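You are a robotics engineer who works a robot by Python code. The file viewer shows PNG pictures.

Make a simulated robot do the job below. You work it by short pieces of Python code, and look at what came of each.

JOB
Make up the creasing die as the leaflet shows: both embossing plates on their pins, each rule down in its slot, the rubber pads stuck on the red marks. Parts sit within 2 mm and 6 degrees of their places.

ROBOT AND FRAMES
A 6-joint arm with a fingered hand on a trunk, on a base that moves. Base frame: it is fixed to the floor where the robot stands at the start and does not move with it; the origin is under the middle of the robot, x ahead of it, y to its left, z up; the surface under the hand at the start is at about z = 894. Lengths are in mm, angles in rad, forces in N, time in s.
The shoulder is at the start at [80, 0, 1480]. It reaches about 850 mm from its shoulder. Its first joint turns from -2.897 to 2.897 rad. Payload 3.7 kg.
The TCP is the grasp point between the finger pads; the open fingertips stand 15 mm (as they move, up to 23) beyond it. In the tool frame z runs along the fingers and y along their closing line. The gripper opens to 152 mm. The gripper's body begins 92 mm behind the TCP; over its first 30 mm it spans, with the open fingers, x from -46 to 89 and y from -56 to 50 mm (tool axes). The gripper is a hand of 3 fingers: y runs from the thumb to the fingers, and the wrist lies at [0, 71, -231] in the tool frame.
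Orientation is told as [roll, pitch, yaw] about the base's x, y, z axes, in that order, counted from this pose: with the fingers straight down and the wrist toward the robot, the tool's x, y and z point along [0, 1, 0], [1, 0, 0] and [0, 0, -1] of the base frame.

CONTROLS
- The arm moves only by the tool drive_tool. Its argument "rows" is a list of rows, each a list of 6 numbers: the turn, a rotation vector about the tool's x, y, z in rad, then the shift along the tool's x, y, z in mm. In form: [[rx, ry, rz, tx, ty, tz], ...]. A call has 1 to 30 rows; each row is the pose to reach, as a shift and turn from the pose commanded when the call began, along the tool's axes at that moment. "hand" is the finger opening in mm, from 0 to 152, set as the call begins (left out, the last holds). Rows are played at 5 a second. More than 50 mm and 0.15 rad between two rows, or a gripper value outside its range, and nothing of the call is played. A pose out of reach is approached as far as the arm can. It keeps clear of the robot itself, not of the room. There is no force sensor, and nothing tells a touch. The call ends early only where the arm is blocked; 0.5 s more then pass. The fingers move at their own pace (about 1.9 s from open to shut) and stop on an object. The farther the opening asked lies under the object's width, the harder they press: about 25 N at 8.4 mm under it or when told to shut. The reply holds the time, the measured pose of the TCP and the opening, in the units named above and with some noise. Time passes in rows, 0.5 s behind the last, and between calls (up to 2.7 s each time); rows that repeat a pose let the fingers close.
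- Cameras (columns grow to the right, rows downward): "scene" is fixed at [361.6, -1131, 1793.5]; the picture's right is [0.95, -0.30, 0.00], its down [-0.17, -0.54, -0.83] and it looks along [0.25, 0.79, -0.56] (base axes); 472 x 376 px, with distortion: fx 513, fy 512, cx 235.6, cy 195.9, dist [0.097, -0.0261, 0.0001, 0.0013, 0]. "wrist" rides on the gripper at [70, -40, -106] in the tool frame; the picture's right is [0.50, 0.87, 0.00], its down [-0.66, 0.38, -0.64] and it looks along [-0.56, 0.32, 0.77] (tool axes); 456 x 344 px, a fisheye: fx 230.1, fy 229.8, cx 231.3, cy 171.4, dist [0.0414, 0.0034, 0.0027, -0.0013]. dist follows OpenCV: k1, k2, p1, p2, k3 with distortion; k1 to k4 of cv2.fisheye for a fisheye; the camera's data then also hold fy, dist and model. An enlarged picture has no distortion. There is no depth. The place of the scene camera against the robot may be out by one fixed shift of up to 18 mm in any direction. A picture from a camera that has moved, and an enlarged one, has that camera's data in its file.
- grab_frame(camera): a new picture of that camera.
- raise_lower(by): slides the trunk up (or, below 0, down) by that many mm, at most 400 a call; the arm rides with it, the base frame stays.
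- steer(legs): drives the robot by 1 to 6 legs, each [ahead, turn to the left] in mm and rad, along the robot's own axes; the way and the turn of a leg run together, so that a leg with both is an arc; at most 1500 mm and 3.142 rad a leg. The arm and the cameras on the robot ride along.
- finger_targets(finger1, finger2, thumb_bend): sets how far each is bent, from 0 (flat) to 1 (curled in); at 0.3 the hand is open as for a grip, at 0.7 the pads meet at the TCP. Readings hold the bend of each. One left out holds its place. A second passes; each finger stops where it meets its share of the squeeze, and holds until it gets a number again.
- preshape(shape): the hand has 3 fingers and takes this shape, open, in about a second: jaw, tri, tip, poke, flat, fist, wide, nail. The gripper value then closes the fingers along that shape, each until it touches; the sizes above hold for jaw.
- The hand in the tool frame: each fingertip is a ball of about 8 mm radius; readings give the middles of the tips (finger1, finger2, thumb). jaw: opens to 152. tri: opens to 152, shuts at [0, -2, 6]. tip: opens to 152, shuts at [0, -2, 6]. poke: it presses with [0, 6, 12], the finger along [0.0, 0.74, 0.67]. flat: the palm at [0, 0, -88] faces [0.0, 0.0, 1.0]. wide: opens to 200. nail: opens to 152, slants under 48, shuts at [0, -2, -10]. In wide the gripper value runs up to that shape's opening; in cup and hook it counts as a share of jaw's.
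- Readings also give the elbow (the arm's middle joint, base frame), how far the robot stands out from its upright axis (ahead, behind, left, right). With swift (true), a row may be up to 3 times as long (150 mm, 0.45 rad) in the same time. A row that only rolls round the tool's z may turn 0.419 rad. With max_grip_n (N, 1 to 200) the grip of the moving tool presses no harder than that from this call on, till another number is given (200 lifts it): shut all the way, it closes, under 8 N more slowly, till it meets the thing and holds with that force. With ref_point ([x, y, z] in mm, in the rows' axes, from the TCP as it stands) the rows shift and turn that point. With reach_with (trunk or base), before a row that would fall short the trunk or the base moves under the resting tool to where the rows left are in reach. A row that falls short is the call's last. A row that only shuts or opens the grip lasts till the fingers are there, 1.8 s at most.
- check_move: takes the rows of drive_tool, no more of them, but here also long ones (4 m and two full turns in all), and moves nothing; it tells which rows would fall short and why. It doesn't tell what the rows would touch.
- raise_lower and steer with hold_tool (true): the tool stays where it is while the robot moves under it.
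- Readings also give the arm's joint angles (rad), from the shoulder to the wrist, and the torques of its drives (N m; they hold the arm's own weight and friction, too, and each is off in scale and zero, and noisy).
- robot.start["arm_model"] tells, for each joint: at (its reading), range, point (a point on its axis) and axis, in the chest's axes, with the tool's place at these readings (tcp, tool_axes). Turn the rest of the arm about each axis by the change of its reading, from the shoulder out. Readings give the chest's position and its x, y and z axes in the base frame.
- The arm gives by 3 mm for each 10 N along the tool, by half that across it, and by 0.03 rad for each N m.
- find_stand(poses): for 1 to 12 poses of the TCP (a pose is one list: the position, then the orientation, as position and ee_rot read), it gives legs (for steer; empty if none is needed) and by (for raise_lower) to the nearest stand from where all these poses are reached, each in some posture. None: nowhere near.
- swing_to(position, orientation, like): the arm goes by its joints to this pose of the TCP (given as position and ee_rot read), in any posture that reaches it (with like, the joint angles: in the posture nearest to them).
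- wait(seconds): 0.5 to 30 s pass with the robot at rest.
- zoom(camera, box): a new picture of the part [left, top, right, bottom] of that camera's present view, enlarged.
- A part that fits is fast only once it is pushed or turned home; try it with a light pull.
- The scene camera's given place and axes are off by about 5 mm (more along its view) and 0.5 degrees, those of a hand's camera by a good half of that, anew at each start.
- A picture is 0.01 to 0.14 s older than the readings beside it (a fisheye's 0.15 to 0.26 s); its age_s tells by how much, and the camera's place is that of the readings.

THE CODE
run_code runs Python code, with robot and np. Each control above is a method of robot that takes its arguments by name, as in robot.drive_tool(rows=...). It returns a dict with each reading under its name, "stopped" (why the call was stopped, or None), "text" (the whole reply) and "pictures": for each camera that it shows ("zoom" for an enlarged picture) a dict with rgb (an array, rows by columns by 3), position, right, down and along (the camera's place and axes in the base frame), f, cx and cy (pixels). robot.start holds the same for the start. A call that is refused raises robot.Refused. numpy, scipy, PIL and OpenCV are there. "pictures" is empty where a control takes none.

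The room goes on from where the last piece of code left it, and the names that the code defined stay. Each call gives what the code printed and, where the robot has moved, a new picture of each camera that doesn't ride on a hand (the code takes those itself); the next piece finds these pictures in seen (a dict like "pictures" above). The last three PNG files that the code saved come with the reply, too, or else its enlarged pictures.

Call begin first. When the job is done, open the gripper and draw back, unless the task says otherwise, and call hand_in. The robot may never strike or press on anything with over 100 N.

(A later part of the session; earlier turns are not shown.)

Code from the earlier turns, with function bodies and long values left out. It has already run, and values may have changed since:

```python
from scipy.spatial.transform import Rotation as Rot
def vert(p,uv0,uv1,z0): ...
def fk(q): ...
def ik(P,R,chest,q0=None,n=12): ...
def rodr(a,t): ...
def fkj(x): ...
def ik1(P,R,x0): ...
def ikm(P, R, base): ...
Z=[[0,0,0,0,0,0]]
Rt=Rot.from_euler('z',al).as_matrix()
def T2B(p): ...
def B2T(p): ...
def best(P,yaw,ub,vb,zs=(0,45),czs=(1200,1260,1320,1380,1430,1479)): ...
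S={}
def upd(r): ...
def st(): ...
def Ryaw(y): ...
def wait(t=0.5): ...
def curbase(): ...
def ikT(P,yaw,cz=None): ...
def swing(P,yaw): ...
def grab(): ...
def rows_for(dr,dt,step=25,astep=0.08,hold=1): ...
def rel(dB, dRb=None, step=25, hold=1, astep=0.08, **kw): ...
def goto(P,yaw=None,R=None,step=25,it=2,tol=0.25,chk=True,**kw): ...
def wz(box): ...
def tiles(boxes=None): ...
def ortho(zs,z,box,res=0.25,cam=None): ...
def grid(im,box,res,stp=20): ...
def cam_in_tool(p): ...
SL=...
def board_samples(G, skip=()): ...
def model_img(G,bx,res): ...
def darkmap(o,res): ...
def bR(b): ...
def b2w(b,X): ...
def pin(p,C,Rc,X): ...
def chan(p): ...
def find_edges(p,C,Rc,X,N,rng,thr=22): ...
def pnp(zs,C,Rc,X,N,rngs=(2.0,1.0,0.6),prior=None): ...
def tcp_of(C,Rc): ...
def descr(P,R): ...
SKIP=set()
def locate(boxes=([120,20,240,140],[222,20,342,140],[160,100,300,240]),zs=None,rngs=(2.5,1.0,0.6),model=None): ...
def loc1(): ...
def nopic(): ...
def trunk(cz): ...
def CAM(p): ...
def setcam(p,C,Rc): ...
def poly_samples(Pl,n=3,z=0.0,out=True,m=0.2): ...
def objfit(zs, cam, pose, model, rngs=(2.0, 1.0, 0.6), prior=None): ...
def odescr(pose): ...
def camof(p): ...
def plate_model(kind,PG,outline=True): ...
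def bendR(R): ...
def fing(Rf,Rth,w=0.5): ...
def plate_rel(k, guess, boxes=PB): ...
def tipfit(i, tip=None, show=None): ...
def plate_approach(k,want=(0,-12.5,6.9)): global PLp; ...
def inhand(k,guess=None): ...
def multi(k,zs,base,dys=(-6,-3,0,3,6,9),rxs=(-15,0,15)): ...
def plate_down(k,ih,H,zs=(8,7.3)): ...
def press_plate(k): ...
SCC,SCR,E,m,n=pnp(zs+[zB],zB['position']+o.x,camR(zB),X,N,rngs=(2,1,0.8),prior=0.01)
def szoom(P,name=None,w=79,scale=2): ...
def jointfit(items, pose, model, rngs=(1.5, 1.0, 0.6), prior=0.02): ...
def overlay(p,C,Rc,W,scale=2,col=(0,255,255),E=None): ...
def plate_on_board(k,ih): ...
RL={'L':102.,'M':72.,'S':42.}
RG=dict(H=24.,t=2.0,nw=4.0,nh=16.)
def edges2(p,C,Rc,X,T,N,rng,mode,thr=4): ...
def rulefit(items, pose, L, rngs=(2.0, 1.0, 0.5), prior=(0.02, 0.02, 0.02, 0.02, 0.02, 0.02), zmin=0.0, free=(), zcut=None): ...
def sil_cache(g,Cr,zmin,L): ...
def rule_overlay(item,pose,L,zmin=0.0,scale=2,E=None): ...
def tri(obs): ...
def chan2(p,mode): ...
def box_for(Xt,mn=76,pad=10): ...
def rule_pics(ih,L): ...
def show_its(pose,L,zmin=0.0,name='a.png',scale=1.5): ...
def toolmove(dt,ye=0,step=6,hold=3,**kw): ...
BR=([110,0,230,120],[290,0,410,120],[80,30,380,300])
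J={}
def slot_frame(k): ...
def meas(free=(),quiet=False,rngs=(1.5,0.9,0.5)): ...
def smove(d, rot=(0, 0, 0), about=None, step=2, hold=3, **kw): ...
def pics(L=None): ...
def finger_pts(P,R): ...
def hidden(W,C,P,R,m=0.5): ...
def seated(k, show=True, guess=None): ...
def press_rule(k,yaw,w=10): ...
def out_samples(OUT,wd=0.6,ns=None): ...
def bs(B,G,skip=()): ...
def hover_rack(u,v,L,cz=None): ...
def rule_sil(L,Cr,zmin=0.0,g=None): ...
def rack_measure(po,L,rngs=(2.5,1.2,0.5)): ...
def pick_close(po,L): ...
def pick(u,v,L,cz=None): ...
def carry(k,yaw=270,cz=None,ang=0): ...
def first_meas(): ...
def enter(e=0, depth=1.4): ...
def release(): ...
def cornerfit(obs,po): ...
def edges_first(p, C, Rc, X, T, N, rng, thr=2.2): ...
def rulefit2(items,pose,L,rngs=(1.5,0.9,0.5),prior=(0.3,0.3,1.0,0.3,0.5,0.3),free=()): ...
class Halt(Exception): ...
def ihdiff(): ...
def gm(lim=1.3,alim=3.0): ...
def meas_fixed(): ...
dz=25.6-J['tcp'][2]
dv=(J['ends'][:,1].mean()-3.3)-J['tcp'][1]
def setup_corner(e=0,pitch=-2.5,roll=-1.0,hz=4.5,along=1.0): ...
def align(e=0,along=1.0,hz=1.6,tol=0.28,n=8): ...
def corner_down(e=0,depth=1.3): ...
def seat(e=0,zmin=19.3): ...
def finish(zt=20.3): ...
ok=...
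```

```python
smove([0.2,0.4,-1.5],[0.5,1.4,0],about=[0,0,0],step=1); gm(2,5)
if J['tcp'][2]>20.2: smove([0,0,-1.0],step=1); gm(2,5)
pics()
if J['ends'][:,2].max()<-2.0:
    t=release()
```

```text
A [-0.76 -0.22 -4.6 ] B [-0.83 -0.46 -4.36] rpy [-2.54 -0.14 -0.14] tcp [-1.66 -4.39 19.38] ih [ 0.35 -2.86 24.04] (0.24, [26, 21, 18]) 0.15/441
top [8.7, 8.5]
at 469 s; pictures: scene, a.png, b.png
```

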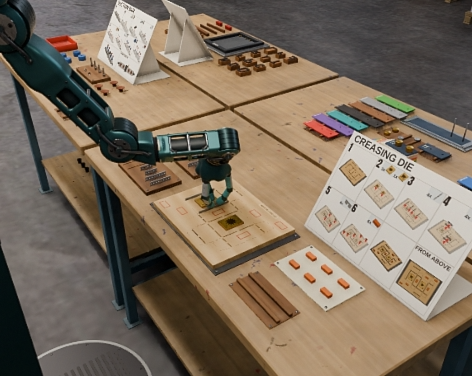

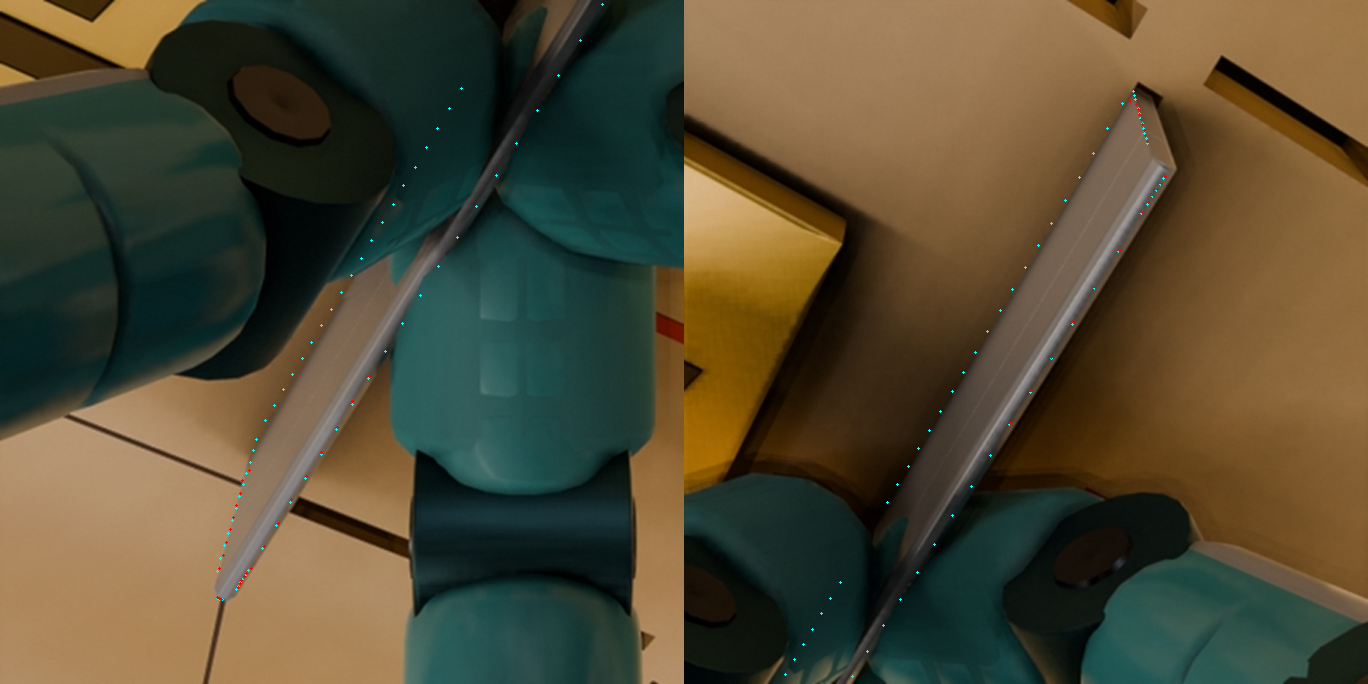

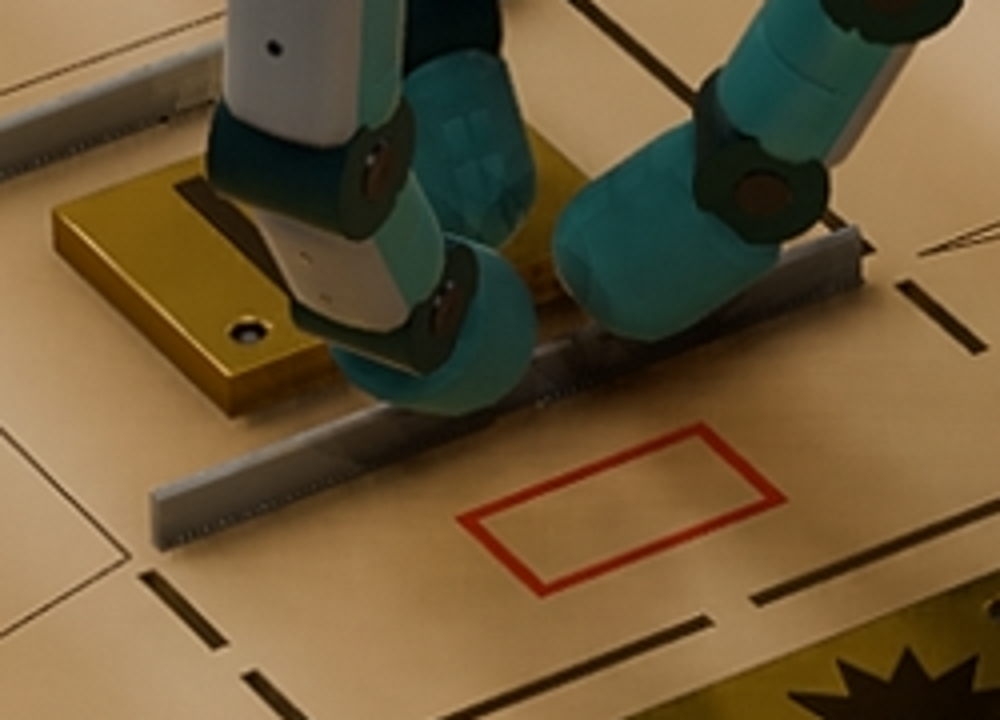

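```python
press_rule('L2',270); SKIP.add('L2')
def marg(P,yaw,cz):
    x,m=ikT(P,yaw,cz); return m if x is None else min(m,x[2]-0.35)
def travel(P,yaw,cz,step=20,**kw):
    P=np.array(P,float); P0=B2T(S['P']); y0=descr(S['P'],S['R'])[5]; c0=S['r']['chest position'][2]
    if abs(cz-c0)<12: return goto(P,yaw,it=1,step=step,**kw)
    ts=np.linspace(0,1,11); m0=[marg(P0+t*(P-P0),y0+t*(yaw-y0),c0) for t in ts]; m1=[marg(P0+t*(P-P0),y0+t*(yaw-y0),cz) for t in ts]
    sc=[min(min(m0[:i+1]),min(m1[i:])) for i in range(11)]; i=int(np.argmax(np.array(sc)+0.01*np.minimum(m0,m1))); assert sc[i]>0.02,(m0,m1)
    if i>0: goto(P0+ts[i]*(P-P0),y0+ts[i]*(yaw-y0),it=1,step=step,**kw)
    trunk(cz)
    return goto(P,yaw,it=1,step=step,**kw)
def hover_rack(u,v,L,cz=None):
    if B2T(S['P'])[2]<944: rel([0,0,946-B2T(S['P'])[2]],step=12)
    upd(robot.drive_tool(rows=Z,hand=18))
    travel([u,v-1.9,945],270,cz or S['r']['chest position'][2],step=25); wait(0.5); st()
    po=(T2B([u,v,908.3-RG['H']]),Rt)
    po,rt,ye,ih=rack_measure(po,L); po,rt,ye,ih=rack_measure(po,L,rngs=(1.2,0.5)); return po,rt,ye
print([(cz,round(marg([766,122,912],270,cz),2),round(marg([766,224,912],270,cz),2)) for cz in (1400,1370,1340,1310)])
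pick(766.3,124.0,102.,1380)
```

```text
press [ 0.51 -0.33] ['cmd 24.0 is 24.70 tq 6.4', 'cmd 21.5 is 24.51 tq 4.5', 'cmd 20.0 is 24.52 tq 3.8']
top [8.7, 8.6]
[(1400, np.float64(0.33), -9), (1370, np.float64(0.48), np.float64(0.13)), (1340, np.float64(0.39), np.float64(0.33)), (1310, np.float64(0.31), np.float64(0.46))]
T [767.99 123.46 945.  ] rp [0.004, -0.003] yawT 269.59 q [-0.16  0.8   0.92  0.68 -1.58  1.79] cz 1381.5 w 17.9 t 482.2
rule [765.11 123.19 886.07   0.    -0.    -0.2 ] (0.121, [41, 33]) top in tool [-3.06 -1.23 35.74] yaw err 0.28
rule [765.1  123.19 886.03   0.    -0.    -0.22] (0.116, [39, 33]) top in tool [-3.08 -1.22 35.79] yaw err 0.26
rule [765.65 124.13 885.18   0.     0.    -0.25] (0.115, [40, 33]) top in tool [ 0.71 -3.35 17.64] yaw err 0.23
rule [764.89 123.74 885.03   0.    -0.    -0.15] (0.144, [34, 27]) top in tool [-0.27 -1.52  3.71] yaw err 0.21
[[6.3, 4.0, 5.4], [-5.9, 3.5, 4.7], [-0.1, -9.9, 6.1]] 2.5
held [765.5  124.71 904.88  -4.33  -0.13  -0.17] (0.07, [29, 44]) [ 0.35 -3.14 25.06]
at 489 s; pictures: scene, a.png, b.png
```

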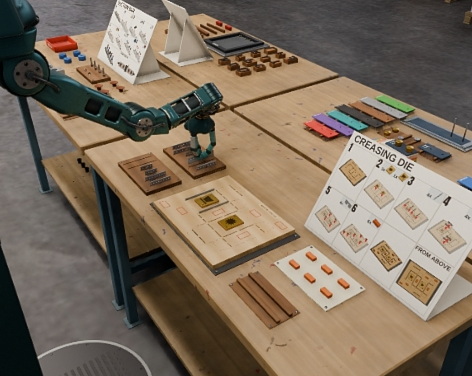

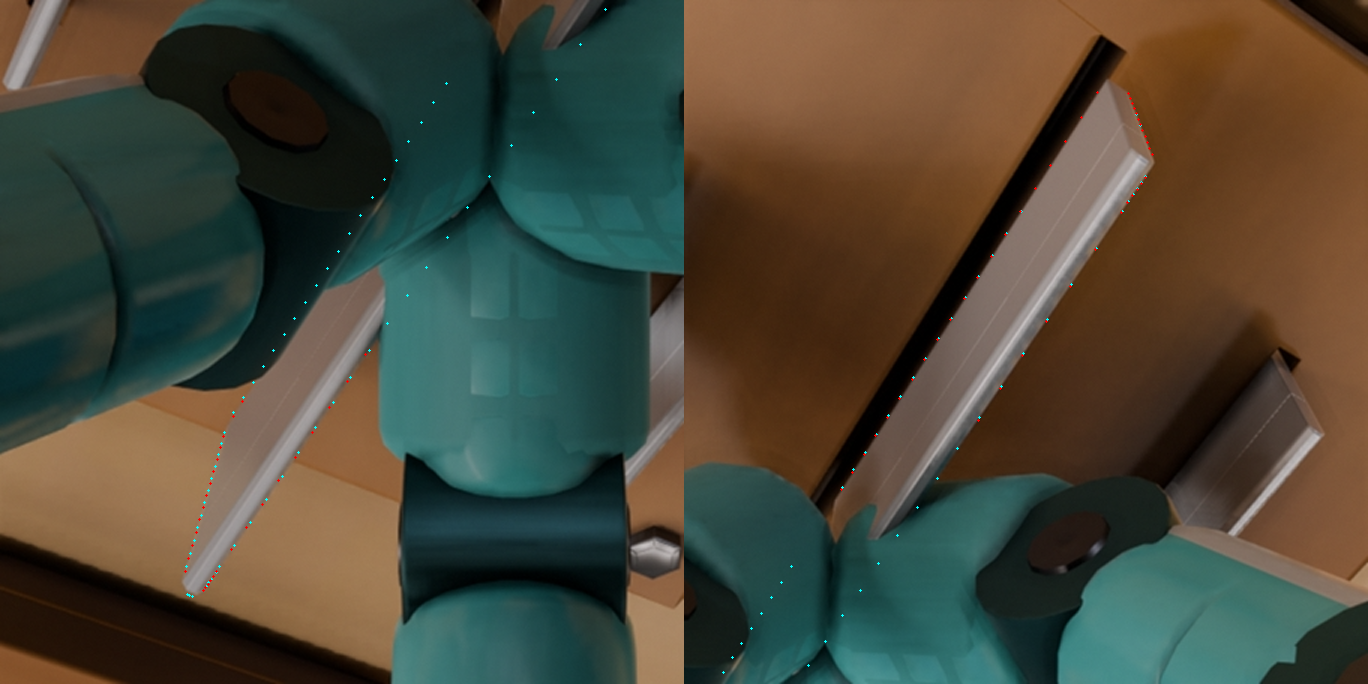

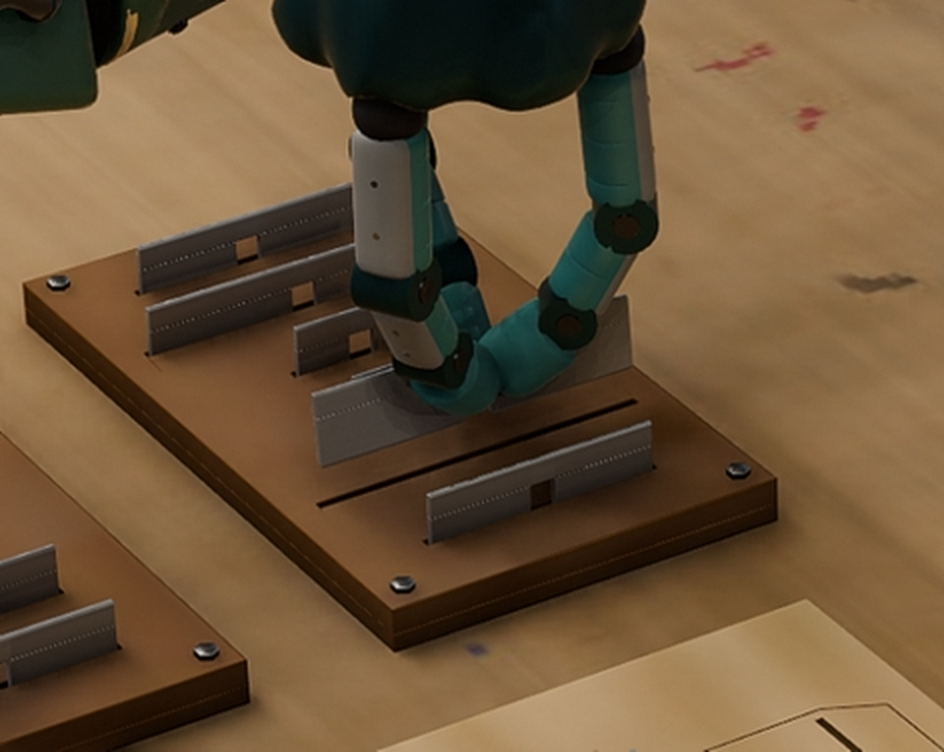

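```python
p=carry('L3'); travel([p[0],p[1],948],270,1479); goto([p[0],p[1],937],270,it=1); wait(0.5); st()
first_meas(); setup_corner(); print(align()); pics()
```

```text
T [ 657.87 -180.69  936.7 ] rp [0.0, 0.004] yawT 270.05 q [ 0.48  0.57  0.98  0.64 -1.86  1.17] cz 1477.5 w 2.5 t 498.3
A [-1.19 -1.2  13.17] B [-1.2  -0.69 12.51] rpy [-4.05  0.37  0.29] tcp [-1.25 -4.03 38.27] ih [ 0.15 -3.   25.44] (0.14, [32, 40, 55]) 0.16/484
A [-1.19 -1.21 13.18] B [-1.21 -0.67 12.48] rpy [-4.05  0.4   0.3 ] tcp [-1.25 -4.02 38.28] ih [ 0.13 -3.01 25.46] (0.14, [32, 40, 55]) 0.15/474
A [ 1.66 -0.47  3.75] B [ 1.54 -0.52  8.2 ] rpy [-1.62 -2.5  -0.04] tcp [ 0.08 -4.82 31.64] ih [ 0.25 -2.91 25.91] (0.35, [32, 42, 53]) 0.15/472
A [0.76 0.05 1.95] B [0.64 0.17 6.38] rpy [-1.76 -2.49  0.06] tcp [-0.85 -4.25 29.45] ih [ 0.32 -2.96 25.54] (0.29, [33, 41, 32]) 0.15/461
True
at 501 s; pictures: scene, a.png, b.png
```

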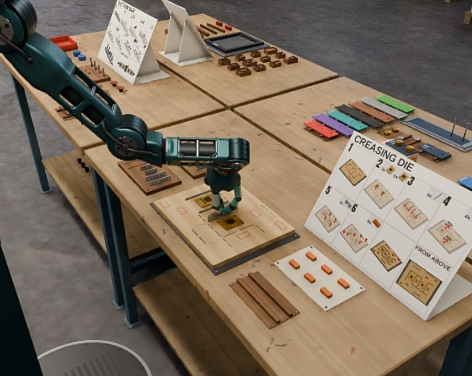

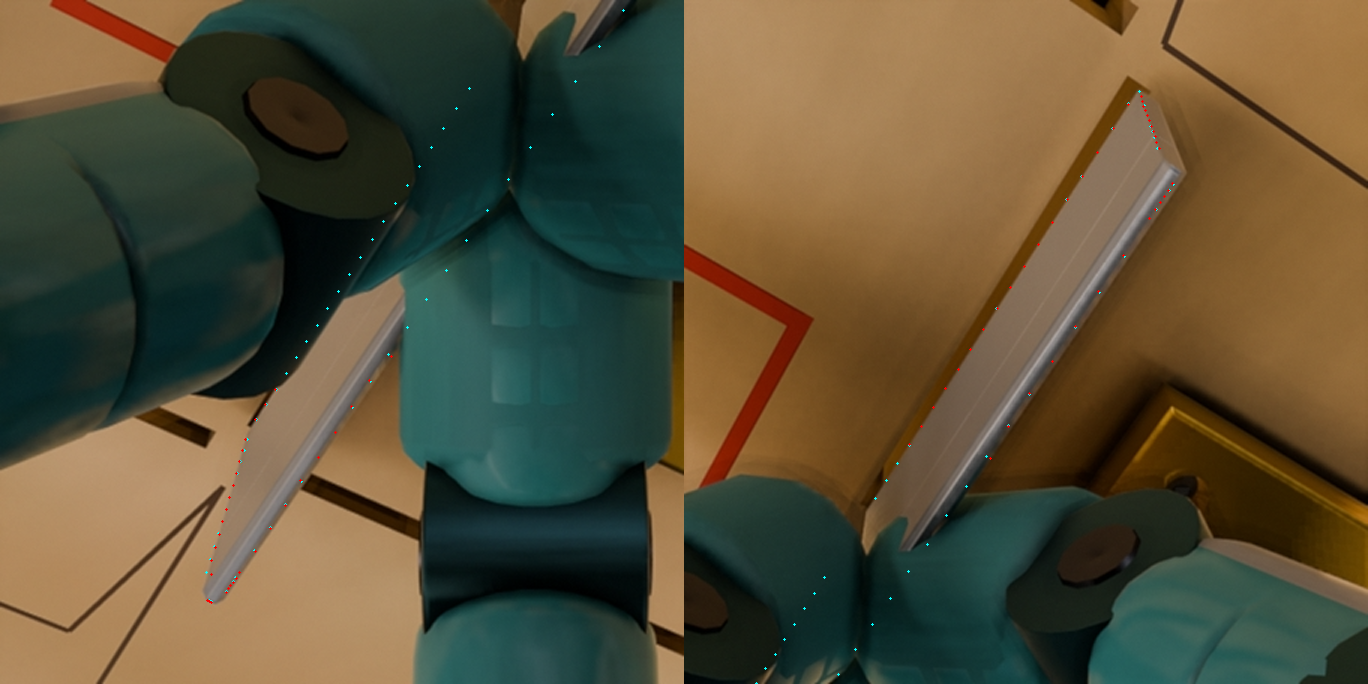

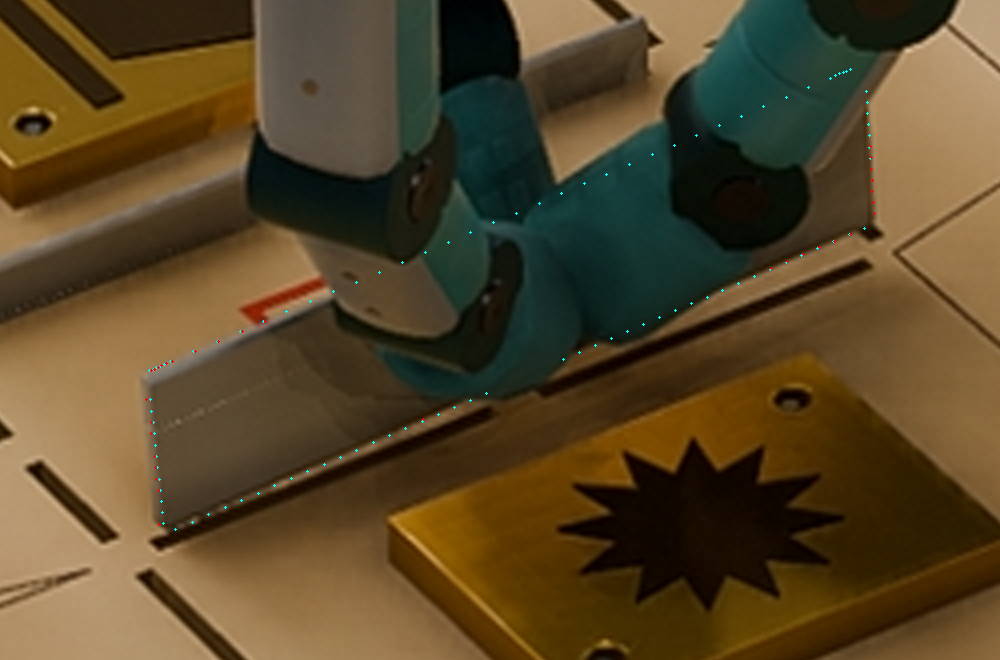

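```python
def insert(e=0,zt=20.3,rel_=True):
    ok=corner_down(e); print('corner',ok)
    if ok: ok=seat(e); print('seat',ok)
    if ok: finish(zt)
    pics()
    if ok and rel_ and J['ends'][:,2].max()<-2.5: return release()
insert()
```

```text
A [ 0.96 -0.13  0.82] B [0.84 0.05 5.32] rpy [-1.84 -2.53  0.09] tcp [-0.66 -4.38 28.32] ih [ 0.33 -2.95 25.49] (0.25, [32, 43, 33]) 0.15/458
A [ 0.62 -0.09 -1.19] B [ 0.55 -0.28  1.99] rpy [-1.86 -1.79 -0.11] tcp [-0.68 -4.36 26.27] ih [ 0.01 -2.76 26.09] (0.17, [28, 41, 28]) 0.16/449
A [ 0.74 -0.16 -2.37] B [ 0.68 -0.4   0.88] rpy [-1.93 -1.83 -0.14] tcp [-0.59 -4.45 25.06] ih [ 0.04 -2.75 26.03] (0.14, [28, 40, 28]) 0.16/447
corner True
A [ 0.   -0.09 -2.5 ] B [-0.06 -0.07  0.76] rpy [-2.19 -1.84  0.02] tcp [-1.31 -4.14 25.02] ih [ 0.01 -2.65 26.1 ] (0.19, [29, 36, 28]) 0.17/457
A [-0.7  -0.16 -3.62] B [-0.75 -0.3  -0.93] rpy [-2.62 -1.52 -0.07] tcp [-1.83 -4.11 23.94] ih [-0.18 -2.45 26.41] (0.2, [27, 24, 26]) 0.17/451
A [-0.82 -0.18 -3.8 ] B [-0.85 -0.43 -2.35] rpy [-3.28 -0.83 -0.14] tcp [-1.66 -3.99 23.32] ih [-0.31 -2.21 26.57] (0.23, [27, 24, 26]) 0.17/445
seat True
A [-1.03 -0.2  -5.07] B [-1.06 -0.67 -5.73] rpy [-2.69  0.36 -0.27] tcp [-1.23 -4.28 21.27] ih [-0.47 -2.11 26.85] (0.29, [26, 22, 23]) 0.18/435
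A [-2.19 -0.65 -5.55] B [ -2.36  -1.97 -10.85] rpy [-3.1   2.97 -0.74] tcp [-1.18 -4.71 19.99] ih [-1.67 -1.   28.35] (0.3, [26, 19, 20]) 0.19/430
Traceback (most recent call last):
  File "code81", line 8, in <module>
    insert()
    ~~~~~~^^
  File "code81", line 5, in insert
    if ok: finish(zt)
           ~~~~~~^^^^
  File "code77", line 31, in finish
    smove([0,0,min(dz,0) if dz<-0.6 else 0],[np.clip(-a[0],-1,1)*(abs(a[0])>1.3),np.clip(-a[1],-1.2,1.2)*(abs(a[1])>0.5),0],about=[0,0,0],step=1); gm(2.0,5.0)
                                                                                                                                                   ~~^^^^^^^^^
  File "code70", line 52, in gm
    if np.abs(dt).max()>lim or np.abs(dr).max()>alim: pics(); raise Halt('rule moved in the hand: %s %s'%(dt,dr))
                                                              ^^^^^^^^^^^^^^^^^^^^^^^^^^^^^^^^^^^^^^^^^^^^^^^^^^^
Halt: rule moved in the hand: [-1.8   2.01  2.89] [-3.72  3.92 -0.52]
at 510 s; pictures: scene, a.png, b.png
```

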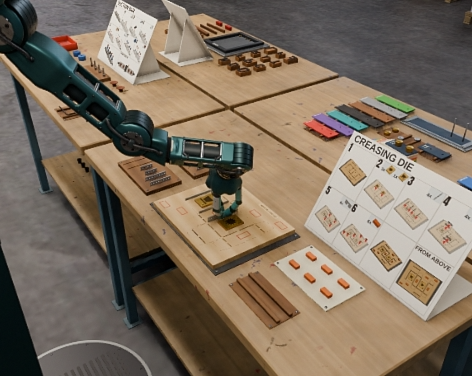

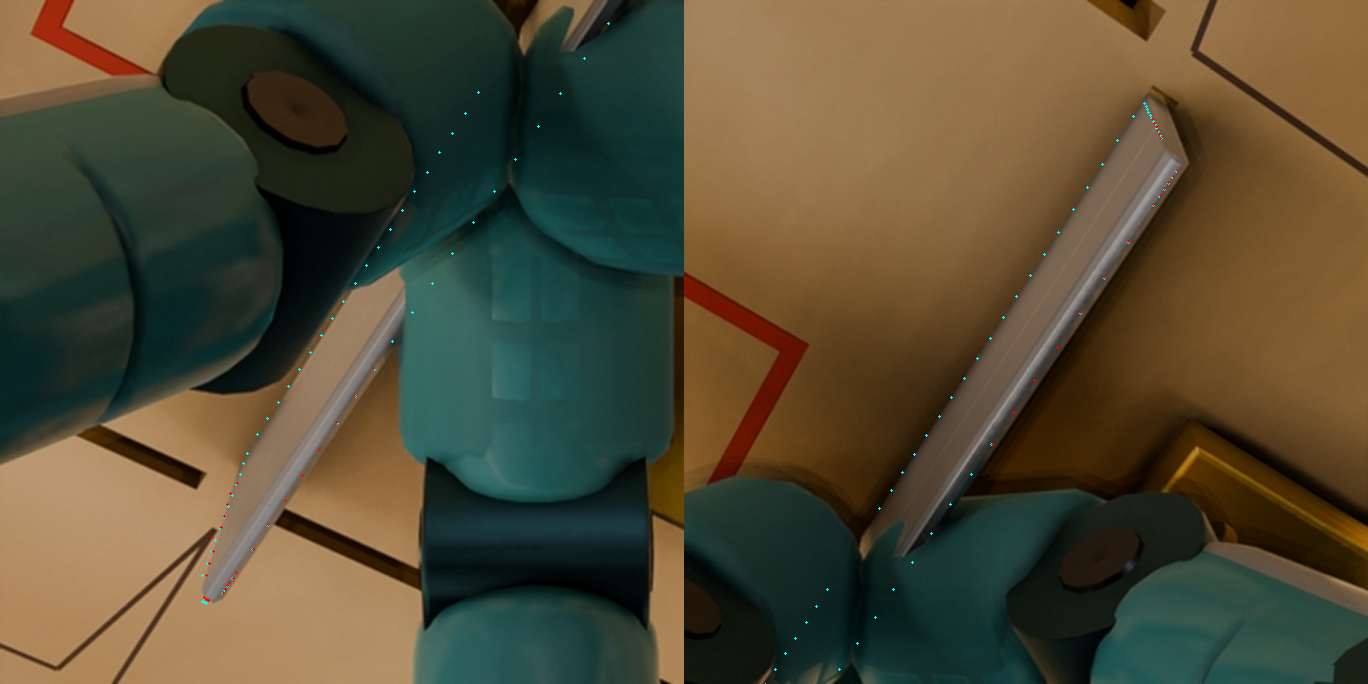

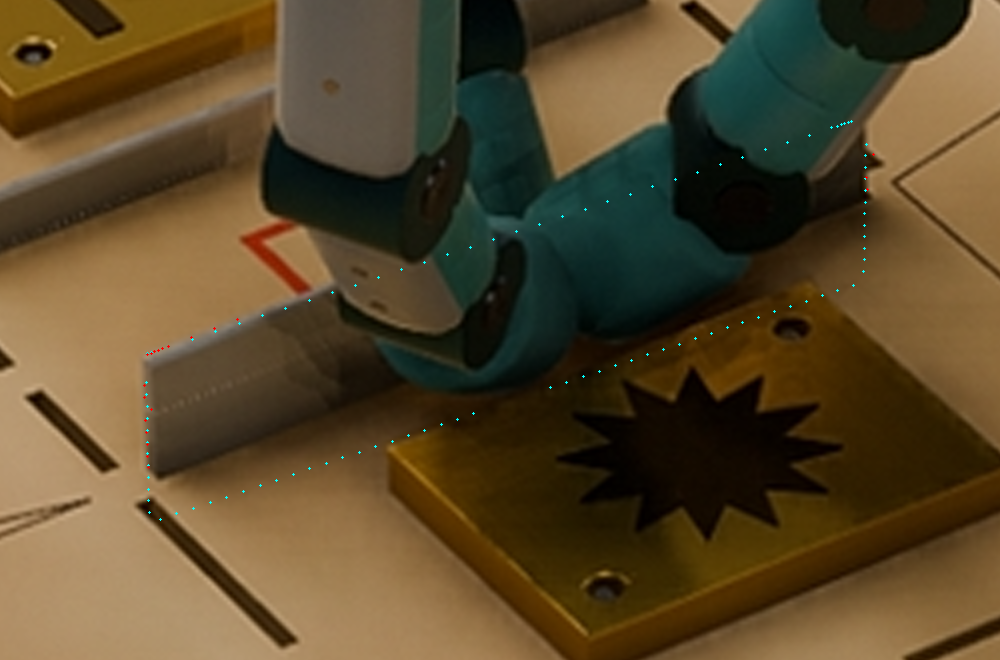

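```python
def meas(free=(),quiet=False,rngs=(1.5,0.9,0.5),anchor=False):
    k=J['slot']; L=RL[SL[k][3]]; d=locate(BR); P,R=S['vP'],S['vR']; cam=(S['C'],S['Rc']); ih=J['ih0'] if anchor else J['ih']; g=(P+R@ih[0],R@ih[1])
    zs=rule_pics(ih,L); z3=szoom(B2T(g[0])+[0,0,8])
    S['its']=[(z,*cam,1,'chroma') for z in zs]+[(z3,SCC,SCR,2.5,'red')]
    kw=dict(prior=(0.5,0.5,4,0.5,4,0.5)) if anchor else {}
    po,ft=rulefit2(S['its'],g,L,rngs=rngs,free=free,**kw); J['po']=po; J['ih']=(R.T@(po[0]-P),R.T@po[1])
    o,Rs=slot_frame(k); ends=np.array([Rs.T@(po[0]+po[1]@[e*L/2,0,0]-o)-[e*L/2,0,0] for e in (-1,1)])
    ang=np.degrees(Rot.from_matrix(Rs.T@po[1]).as_euler('xyz')); J['ends']=ends; J['a']=ang; J['tcp']=Rs.T@(P-o); J['d']=d
    if not quiet: print('A',ends[0],'B',ends[1],'rpy',ang,'tcp',J['tcp'],'ih',J['ih'][0],ft,'%.2f/%d'%S['fit'])
    return ends,ang
def gm(lim=1.3,alim=3.0):
    meas(anchor=True); dt,dr=ihdiff()
    if np.abs(dt).max()>lim or np.abs(dr).max()>alim: pics(); raise Halt('rule moved in the hand: %s %s'%(dt,dr))
meas(anchor=True)
t=release()
if max(t)<10: press_rule('L3',270); SKIP.add('L3')
```

```text
A [-0.51 -0.06 -5.74] B [-0.52  0.01 -5.27] rpy [-1.47 -0.26  0.04] tcp [-1.18 -4.71 19.98] ih [ 0.13 -2.52 25.81] (0.29, [27, 22, 17]) 0.18/431
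top [8.7, 8.5]
press [-0.88 -0.21] ['cmd 24.0 is 25.25 tq 6.0', 'cmd 21.5 is 24.40 tq 5.3', 'cmd 20.0 is 24.54 tq 4.4']
top [8.7, 8.7]
at 520 s; pictures: scene, b.png
```

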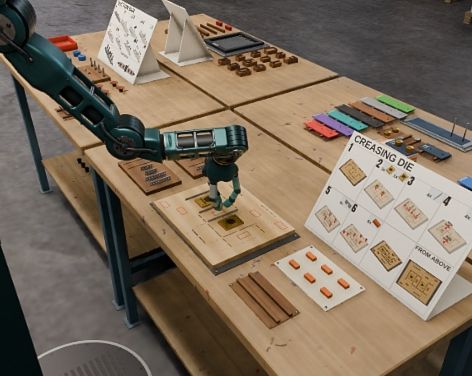

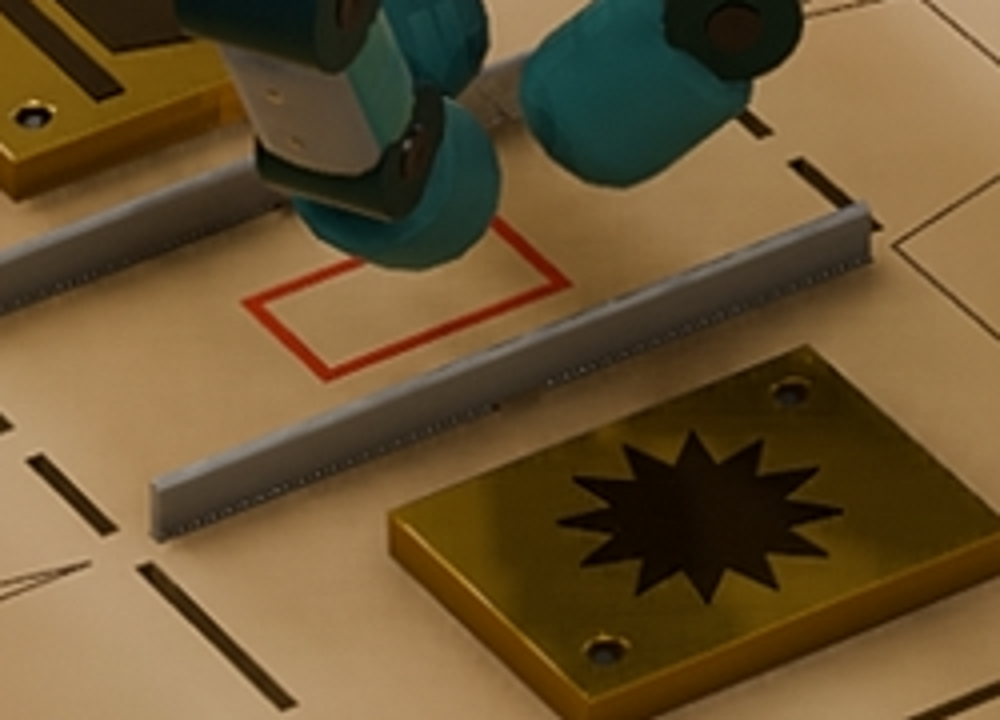

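```python
print([(cz,[round(marg([658,-263,z],270,cz),2) for z in (916,948)]) for cz in (1479,1465,1455,1445)])
pick(765.5,225.8,102.,1320)
```

```text
[(1479, [-9, np.float64(0.21)]), (1465, [np.float64(-0.02), np.float64(0.14)]), (1455, [np.float64(0.17), np.float64(0.1)]), (1445, [np.float64(0.2), np.float64(0.06)])]
T [765.48 223.08 943.1 ] rp [-0.004, 0.002] yawT 270.16 q [-0.34  0.93  0.88  0.66 -1.55  1.98] cz 1320.4 w 17.0 t 528.7
rule [765.03 225.35 886.9    0.     0.     0.02] (0.104, [40, 33]) top in tool [ 1.37 -1.39 33.54] yaw err -0.10
rule [765.03 225.32 886.78   0.     0.    -0.05] (0.086, [40, 33]) top in tool [ 1.37 -1.36 33.66] yaw err -0.16
rule [766.41 225.45 886.27   0.     0.    -0.01] (0.096, [40, 33]) top in tool [-0.01 -2.34 17.92] yaw err -0.06
rule [765.33 226.08 885.91  -0.    -0.     0.05] (0.37, [34, 27]) top in tool [-1.11 -3.51  4.39] yaw err -0.11
rule [766.1  228.05 884.62  -0.    -0.    -0.17] (0.311, [27, 26]) top in tool [ 0.12 -1.51  4.66] yaw err -0.14
rule [765.87 224.81 885.52  -5.39  -0.01  -0.17] (0.245, [32, 25]) top in tool [-0.29 -2.11  2.47] yaw err -0.24
rule [766.41 227.57 885.54  -0.    -0.     0.15] (0.094, [0, 18]) top in tool [ 0.16 -1.88  3.48] yaw err 0.16
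[[6.1, 3.9, 4.6], [-6.6, 3.8, 6.1], [0.1, -10.4, 6.5]] 0.8
held [765.74 229.   903.91  -3.88  -0.26  -0.13] (0.13, [31, 44]) [-0.21 -3.15 25.84]
at 538 s; pictures: scene, a.png, b.png
```

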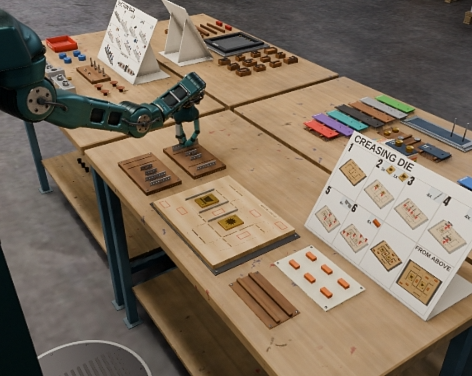

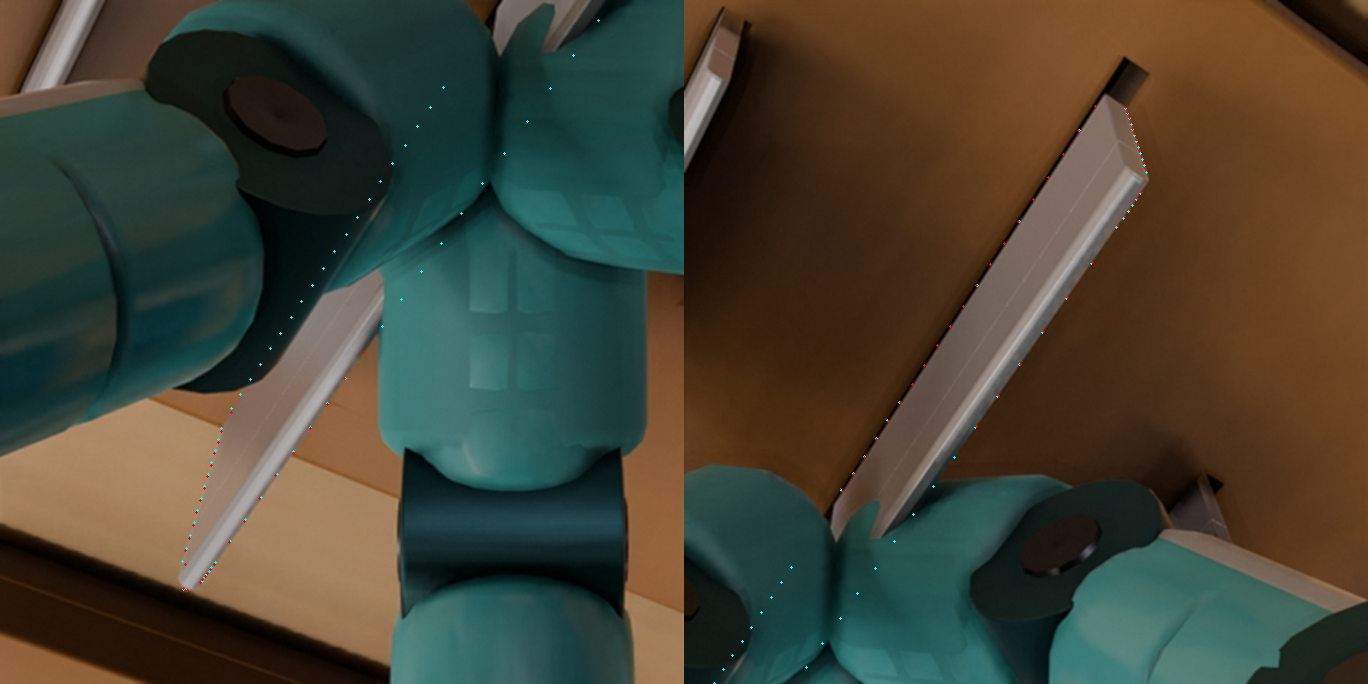

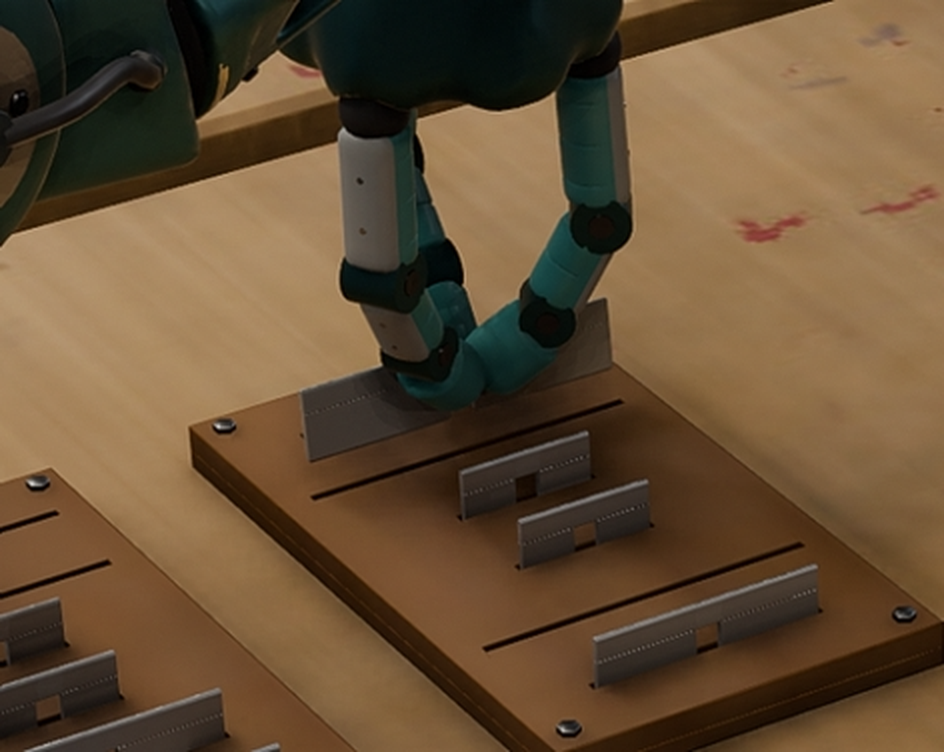

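```python
WANT=np.array([0,-3.4,3.5])
p=carry('L4'); travel([680,120,948],270,1452); goto([p[0],p[1],944],270,it=1,step=20); goto([p[0],p[1],937],270,it=1); wait(0.5); st()
first_meas(); setup_corner(pitch=-2.2); print(align()); st(); pics()
```

```text
T [ 659.37 -261.54  936.3 ] rp [-0.004, 0.005] yawT 270.16 q [ 0.62  0.76  0.71  0.58 -1.88  1.01] cz 1450.2 w 0.7 t 550.8
A [-0.6  -2.21 12.4 ] B [-0.62 -2.3  12.96] rpy [-3.99 -0.32 -0.06] tcp [-0.12 -5.35 38.74] ih [-0.37 -3.02 26.07] (0.17, [31, 41, 56]) 0.16/340
A [-0.59 -2.2  12.39] B [-0.62 -2.34 13.  ] rpy [-3.99 -0.34 -0.08] tcp [-0.12 -5.35 38.74] ih [-0.36 -3.   26.06] (0.15, [31, 40, 56]) 0.16/340
A [1.87 1.58 4.25] B [1.77 1.53 7.9 ] rpy [-1.81 -2.06 -0.03] tcp [ 1.24 -2.82 31.89] ih [-0.09 -2.99 26.02] (0.28, [31, 43, 51]) 0.17/340
A [ 1.57 -0.94  1.76] B [ 1.48 -0.93  5.51] rpy [-1.84 -2.11  0.01] tcp [ 0.96 -5.27 29.52] ih [-0.11 -2.95 26.08] (0.24, [30, 40, 34]) 0.18/335
A [ 0.93 -0.44  1.45] B [ 0.83 -0.43  5.26] rpy [-1.89 -2.14  0.  ] tcp [ 0.28 -4.82 29.11] ih [-0.05 -3.   25.96] (0.24, [31, 42, 32]) 0.18/337
A [0.28 0.31 2.49] B [0.2  0.23 6.1 ] rpy [-1.43 -2.03 -0.04] tcp [-0.27 -4.23 30.24] ih [-0.12 -2.93 26.17] (0.34, [31, 41, 38]) 0.17/334
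A [ 0.75 -0.42  1.07] B [ 0.65 -0.38  4.73] rpy [-1.54 -2.06  0.02] tcp [ 0.14 -4.95 28.55] ih [-0.05 -2.98 25.89] (0.23, [31, 41, 32]) 0.17/338
A [ 1.   -0.12  1.5 ] B [ 0.88 -0.17  5.68] rpy [-1.1  -2.35 -0.03] tcp [ 0.23 -4.89 29.31] ih [-0.03 -2.98 26.  ] (0.21, [31, 43, 33]) 0.17/344
True
T [ 658.22 -262.97  926.6 ] rp [0.031, 0.068] yawT 270.16 q [ 0.65  0.83  0.51  0.62 -1.8   0.9 ] cz 1452.4 w 0.8 t 558.0
at 558 s; pictures: scene, a.png, b.png
```

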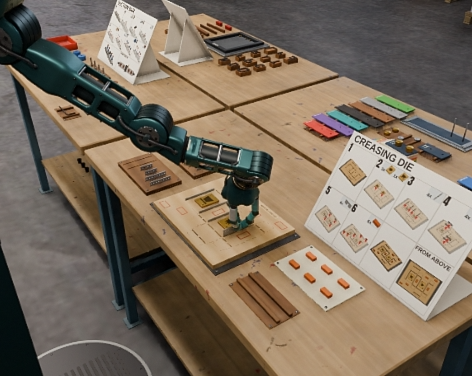

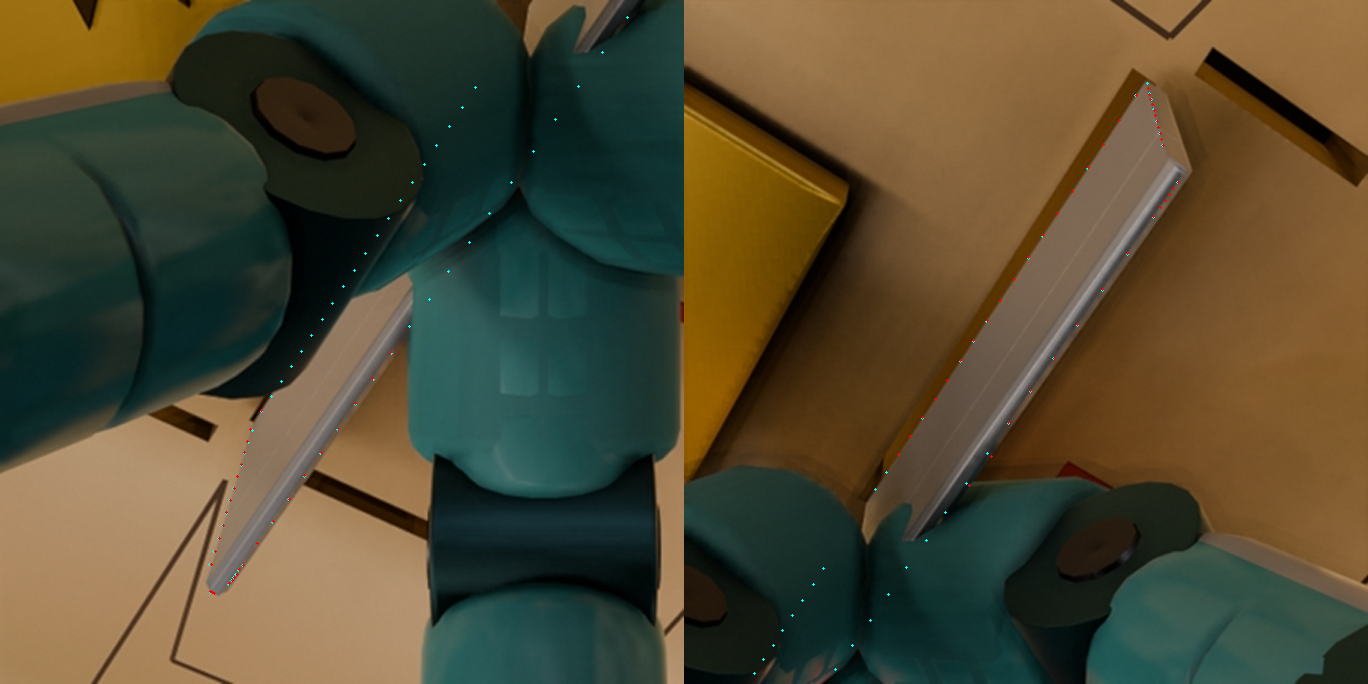

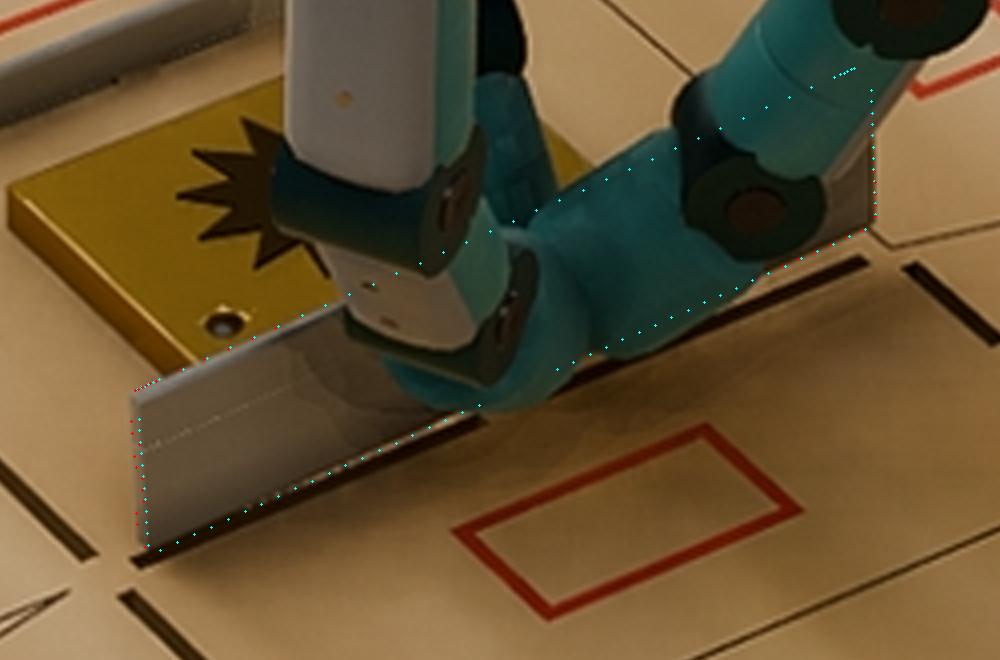

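```python
smove([0,0,5]); trunk(1435); wait(0.5); st(); gm(1.0,2.0)
c=J['ends'][0]; smove([1-c[0],-c[1],3.5-c[2]]); gm(1.0,2.0)
print(align()); t=insert(); st()
if t and max(t)<10: press_rule('L4',270); SKIP.add('L4')
```

```text
T [ 660.44 -262.17  932.4 ] rp [0.031, 0.068] yawT 270.16 q [ 0.65  0.78  0.68  0.64 -1.9   0.98] cz 1437.4 w 0.8 t 560.8
A [2.21 0.48 5.73] B [2.09 0.21 9.79] rpy [-0.4  -2.28 -0.16] tcp [ 1.58 -4.44 33.42] ih [-0.17 -3.05 25.92] (0.2, [31, 41, 50]) 0.17/348
A [1.46 0.88 3.72] B [1.35 0.82 7.65] rpy [-1.01 -2.21 -0.04] tcp [ 0.7  -3.94 31.2 ] ih [-0.03 -3.05 25.79] (0.28, [31, 43, 51]) 0.17/342
A [ 1.08 -0.21  1.5 ] B [ 0.96 -0.24  5.71] rpy [-1.1  -2.37 -0.02] tcp [ 0.34 -4.93 29.36] ih [-0.06 -2.96 26.02] (0.24, [26, 40, 34]) 0.18/340
True
A [ 1.16 -0.3   0.33] B [ 1.05 -0.32  4.51] rpy [-1.1  -2.36 -0.01] tcp [ 0.4  -5.04 28.15] ih [-0.04 -2.98 26.  ] (0.21, [31, 41, 30]) 0.17/338
A [ 0.82 -0.36 -1.6 ] B [ 0.73 -0.56  1.92] rpy [-1.06 -1.98 -0.12] tcp [ 0.27 -5.09 26.37] ih [-0.25 -2.84 26.47] (0.22, [29, 43, 24]) 0.17/332
corner True
A [ 0.02 -0.02 -2.02] B [-0.06 -0.24  1.34] rpy [-1.16 -1.89 -0.12] tcp [-0.49 -4.74 25.85] ih [-0.3  -2.82 26.45] (0.22, [29, 41, 26]) 0.18/333
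A [ 0.11 -0.07 -1.99] B [ 0.01 -0.04  1.76] rpy [-1.24 -2.11  0.01] tcp [-0.55 -4.69 25.81] ih [-0.14 -2.86 26.19] (0.27, [29, 42, 26]) 0.17/332
A [-0.49 -0.11 -2.49] B [-0.54 -0.16 -0.17] rpy [-1.16 -1.3  -0.03] tcp [-0.74 -4.75 24.83] ih [-0.08 -2.82 26.41] (0.27, [29, 26, 25]) 0.15/321
A [-0.31 -0.08 -4.26] B [-0.35 -0.01 -2.41] rpy [-0.49 -1.04  0.04] tcp [-0.46 -5.   22.54] ih [ 0.12 -3.22 26.16] (0.22, [23, 21, 23]) 0.16/317
seat True
A [-0.45 -0.61 -5.53] B [-0.48 -0.4  -5.06] rpy [-1.07 -0.26  0.11] tcp [-0.17 -5.23 20.61] ih [ 0.12 -2.99 26.17] (0.23, [27, 20, 17]) 0.15/304
top [8.8, 12.4]
T [ 658.58 -262.45  932.9 ] rp [-0.013, 0.068] yawT 270.05 q [ 0.64  0.83  0.59  0.61 -1.89  0.99] cz 1437.4 w 9.6 t 573.6
at 574 s; pictures: scene, a.png, b.png
```

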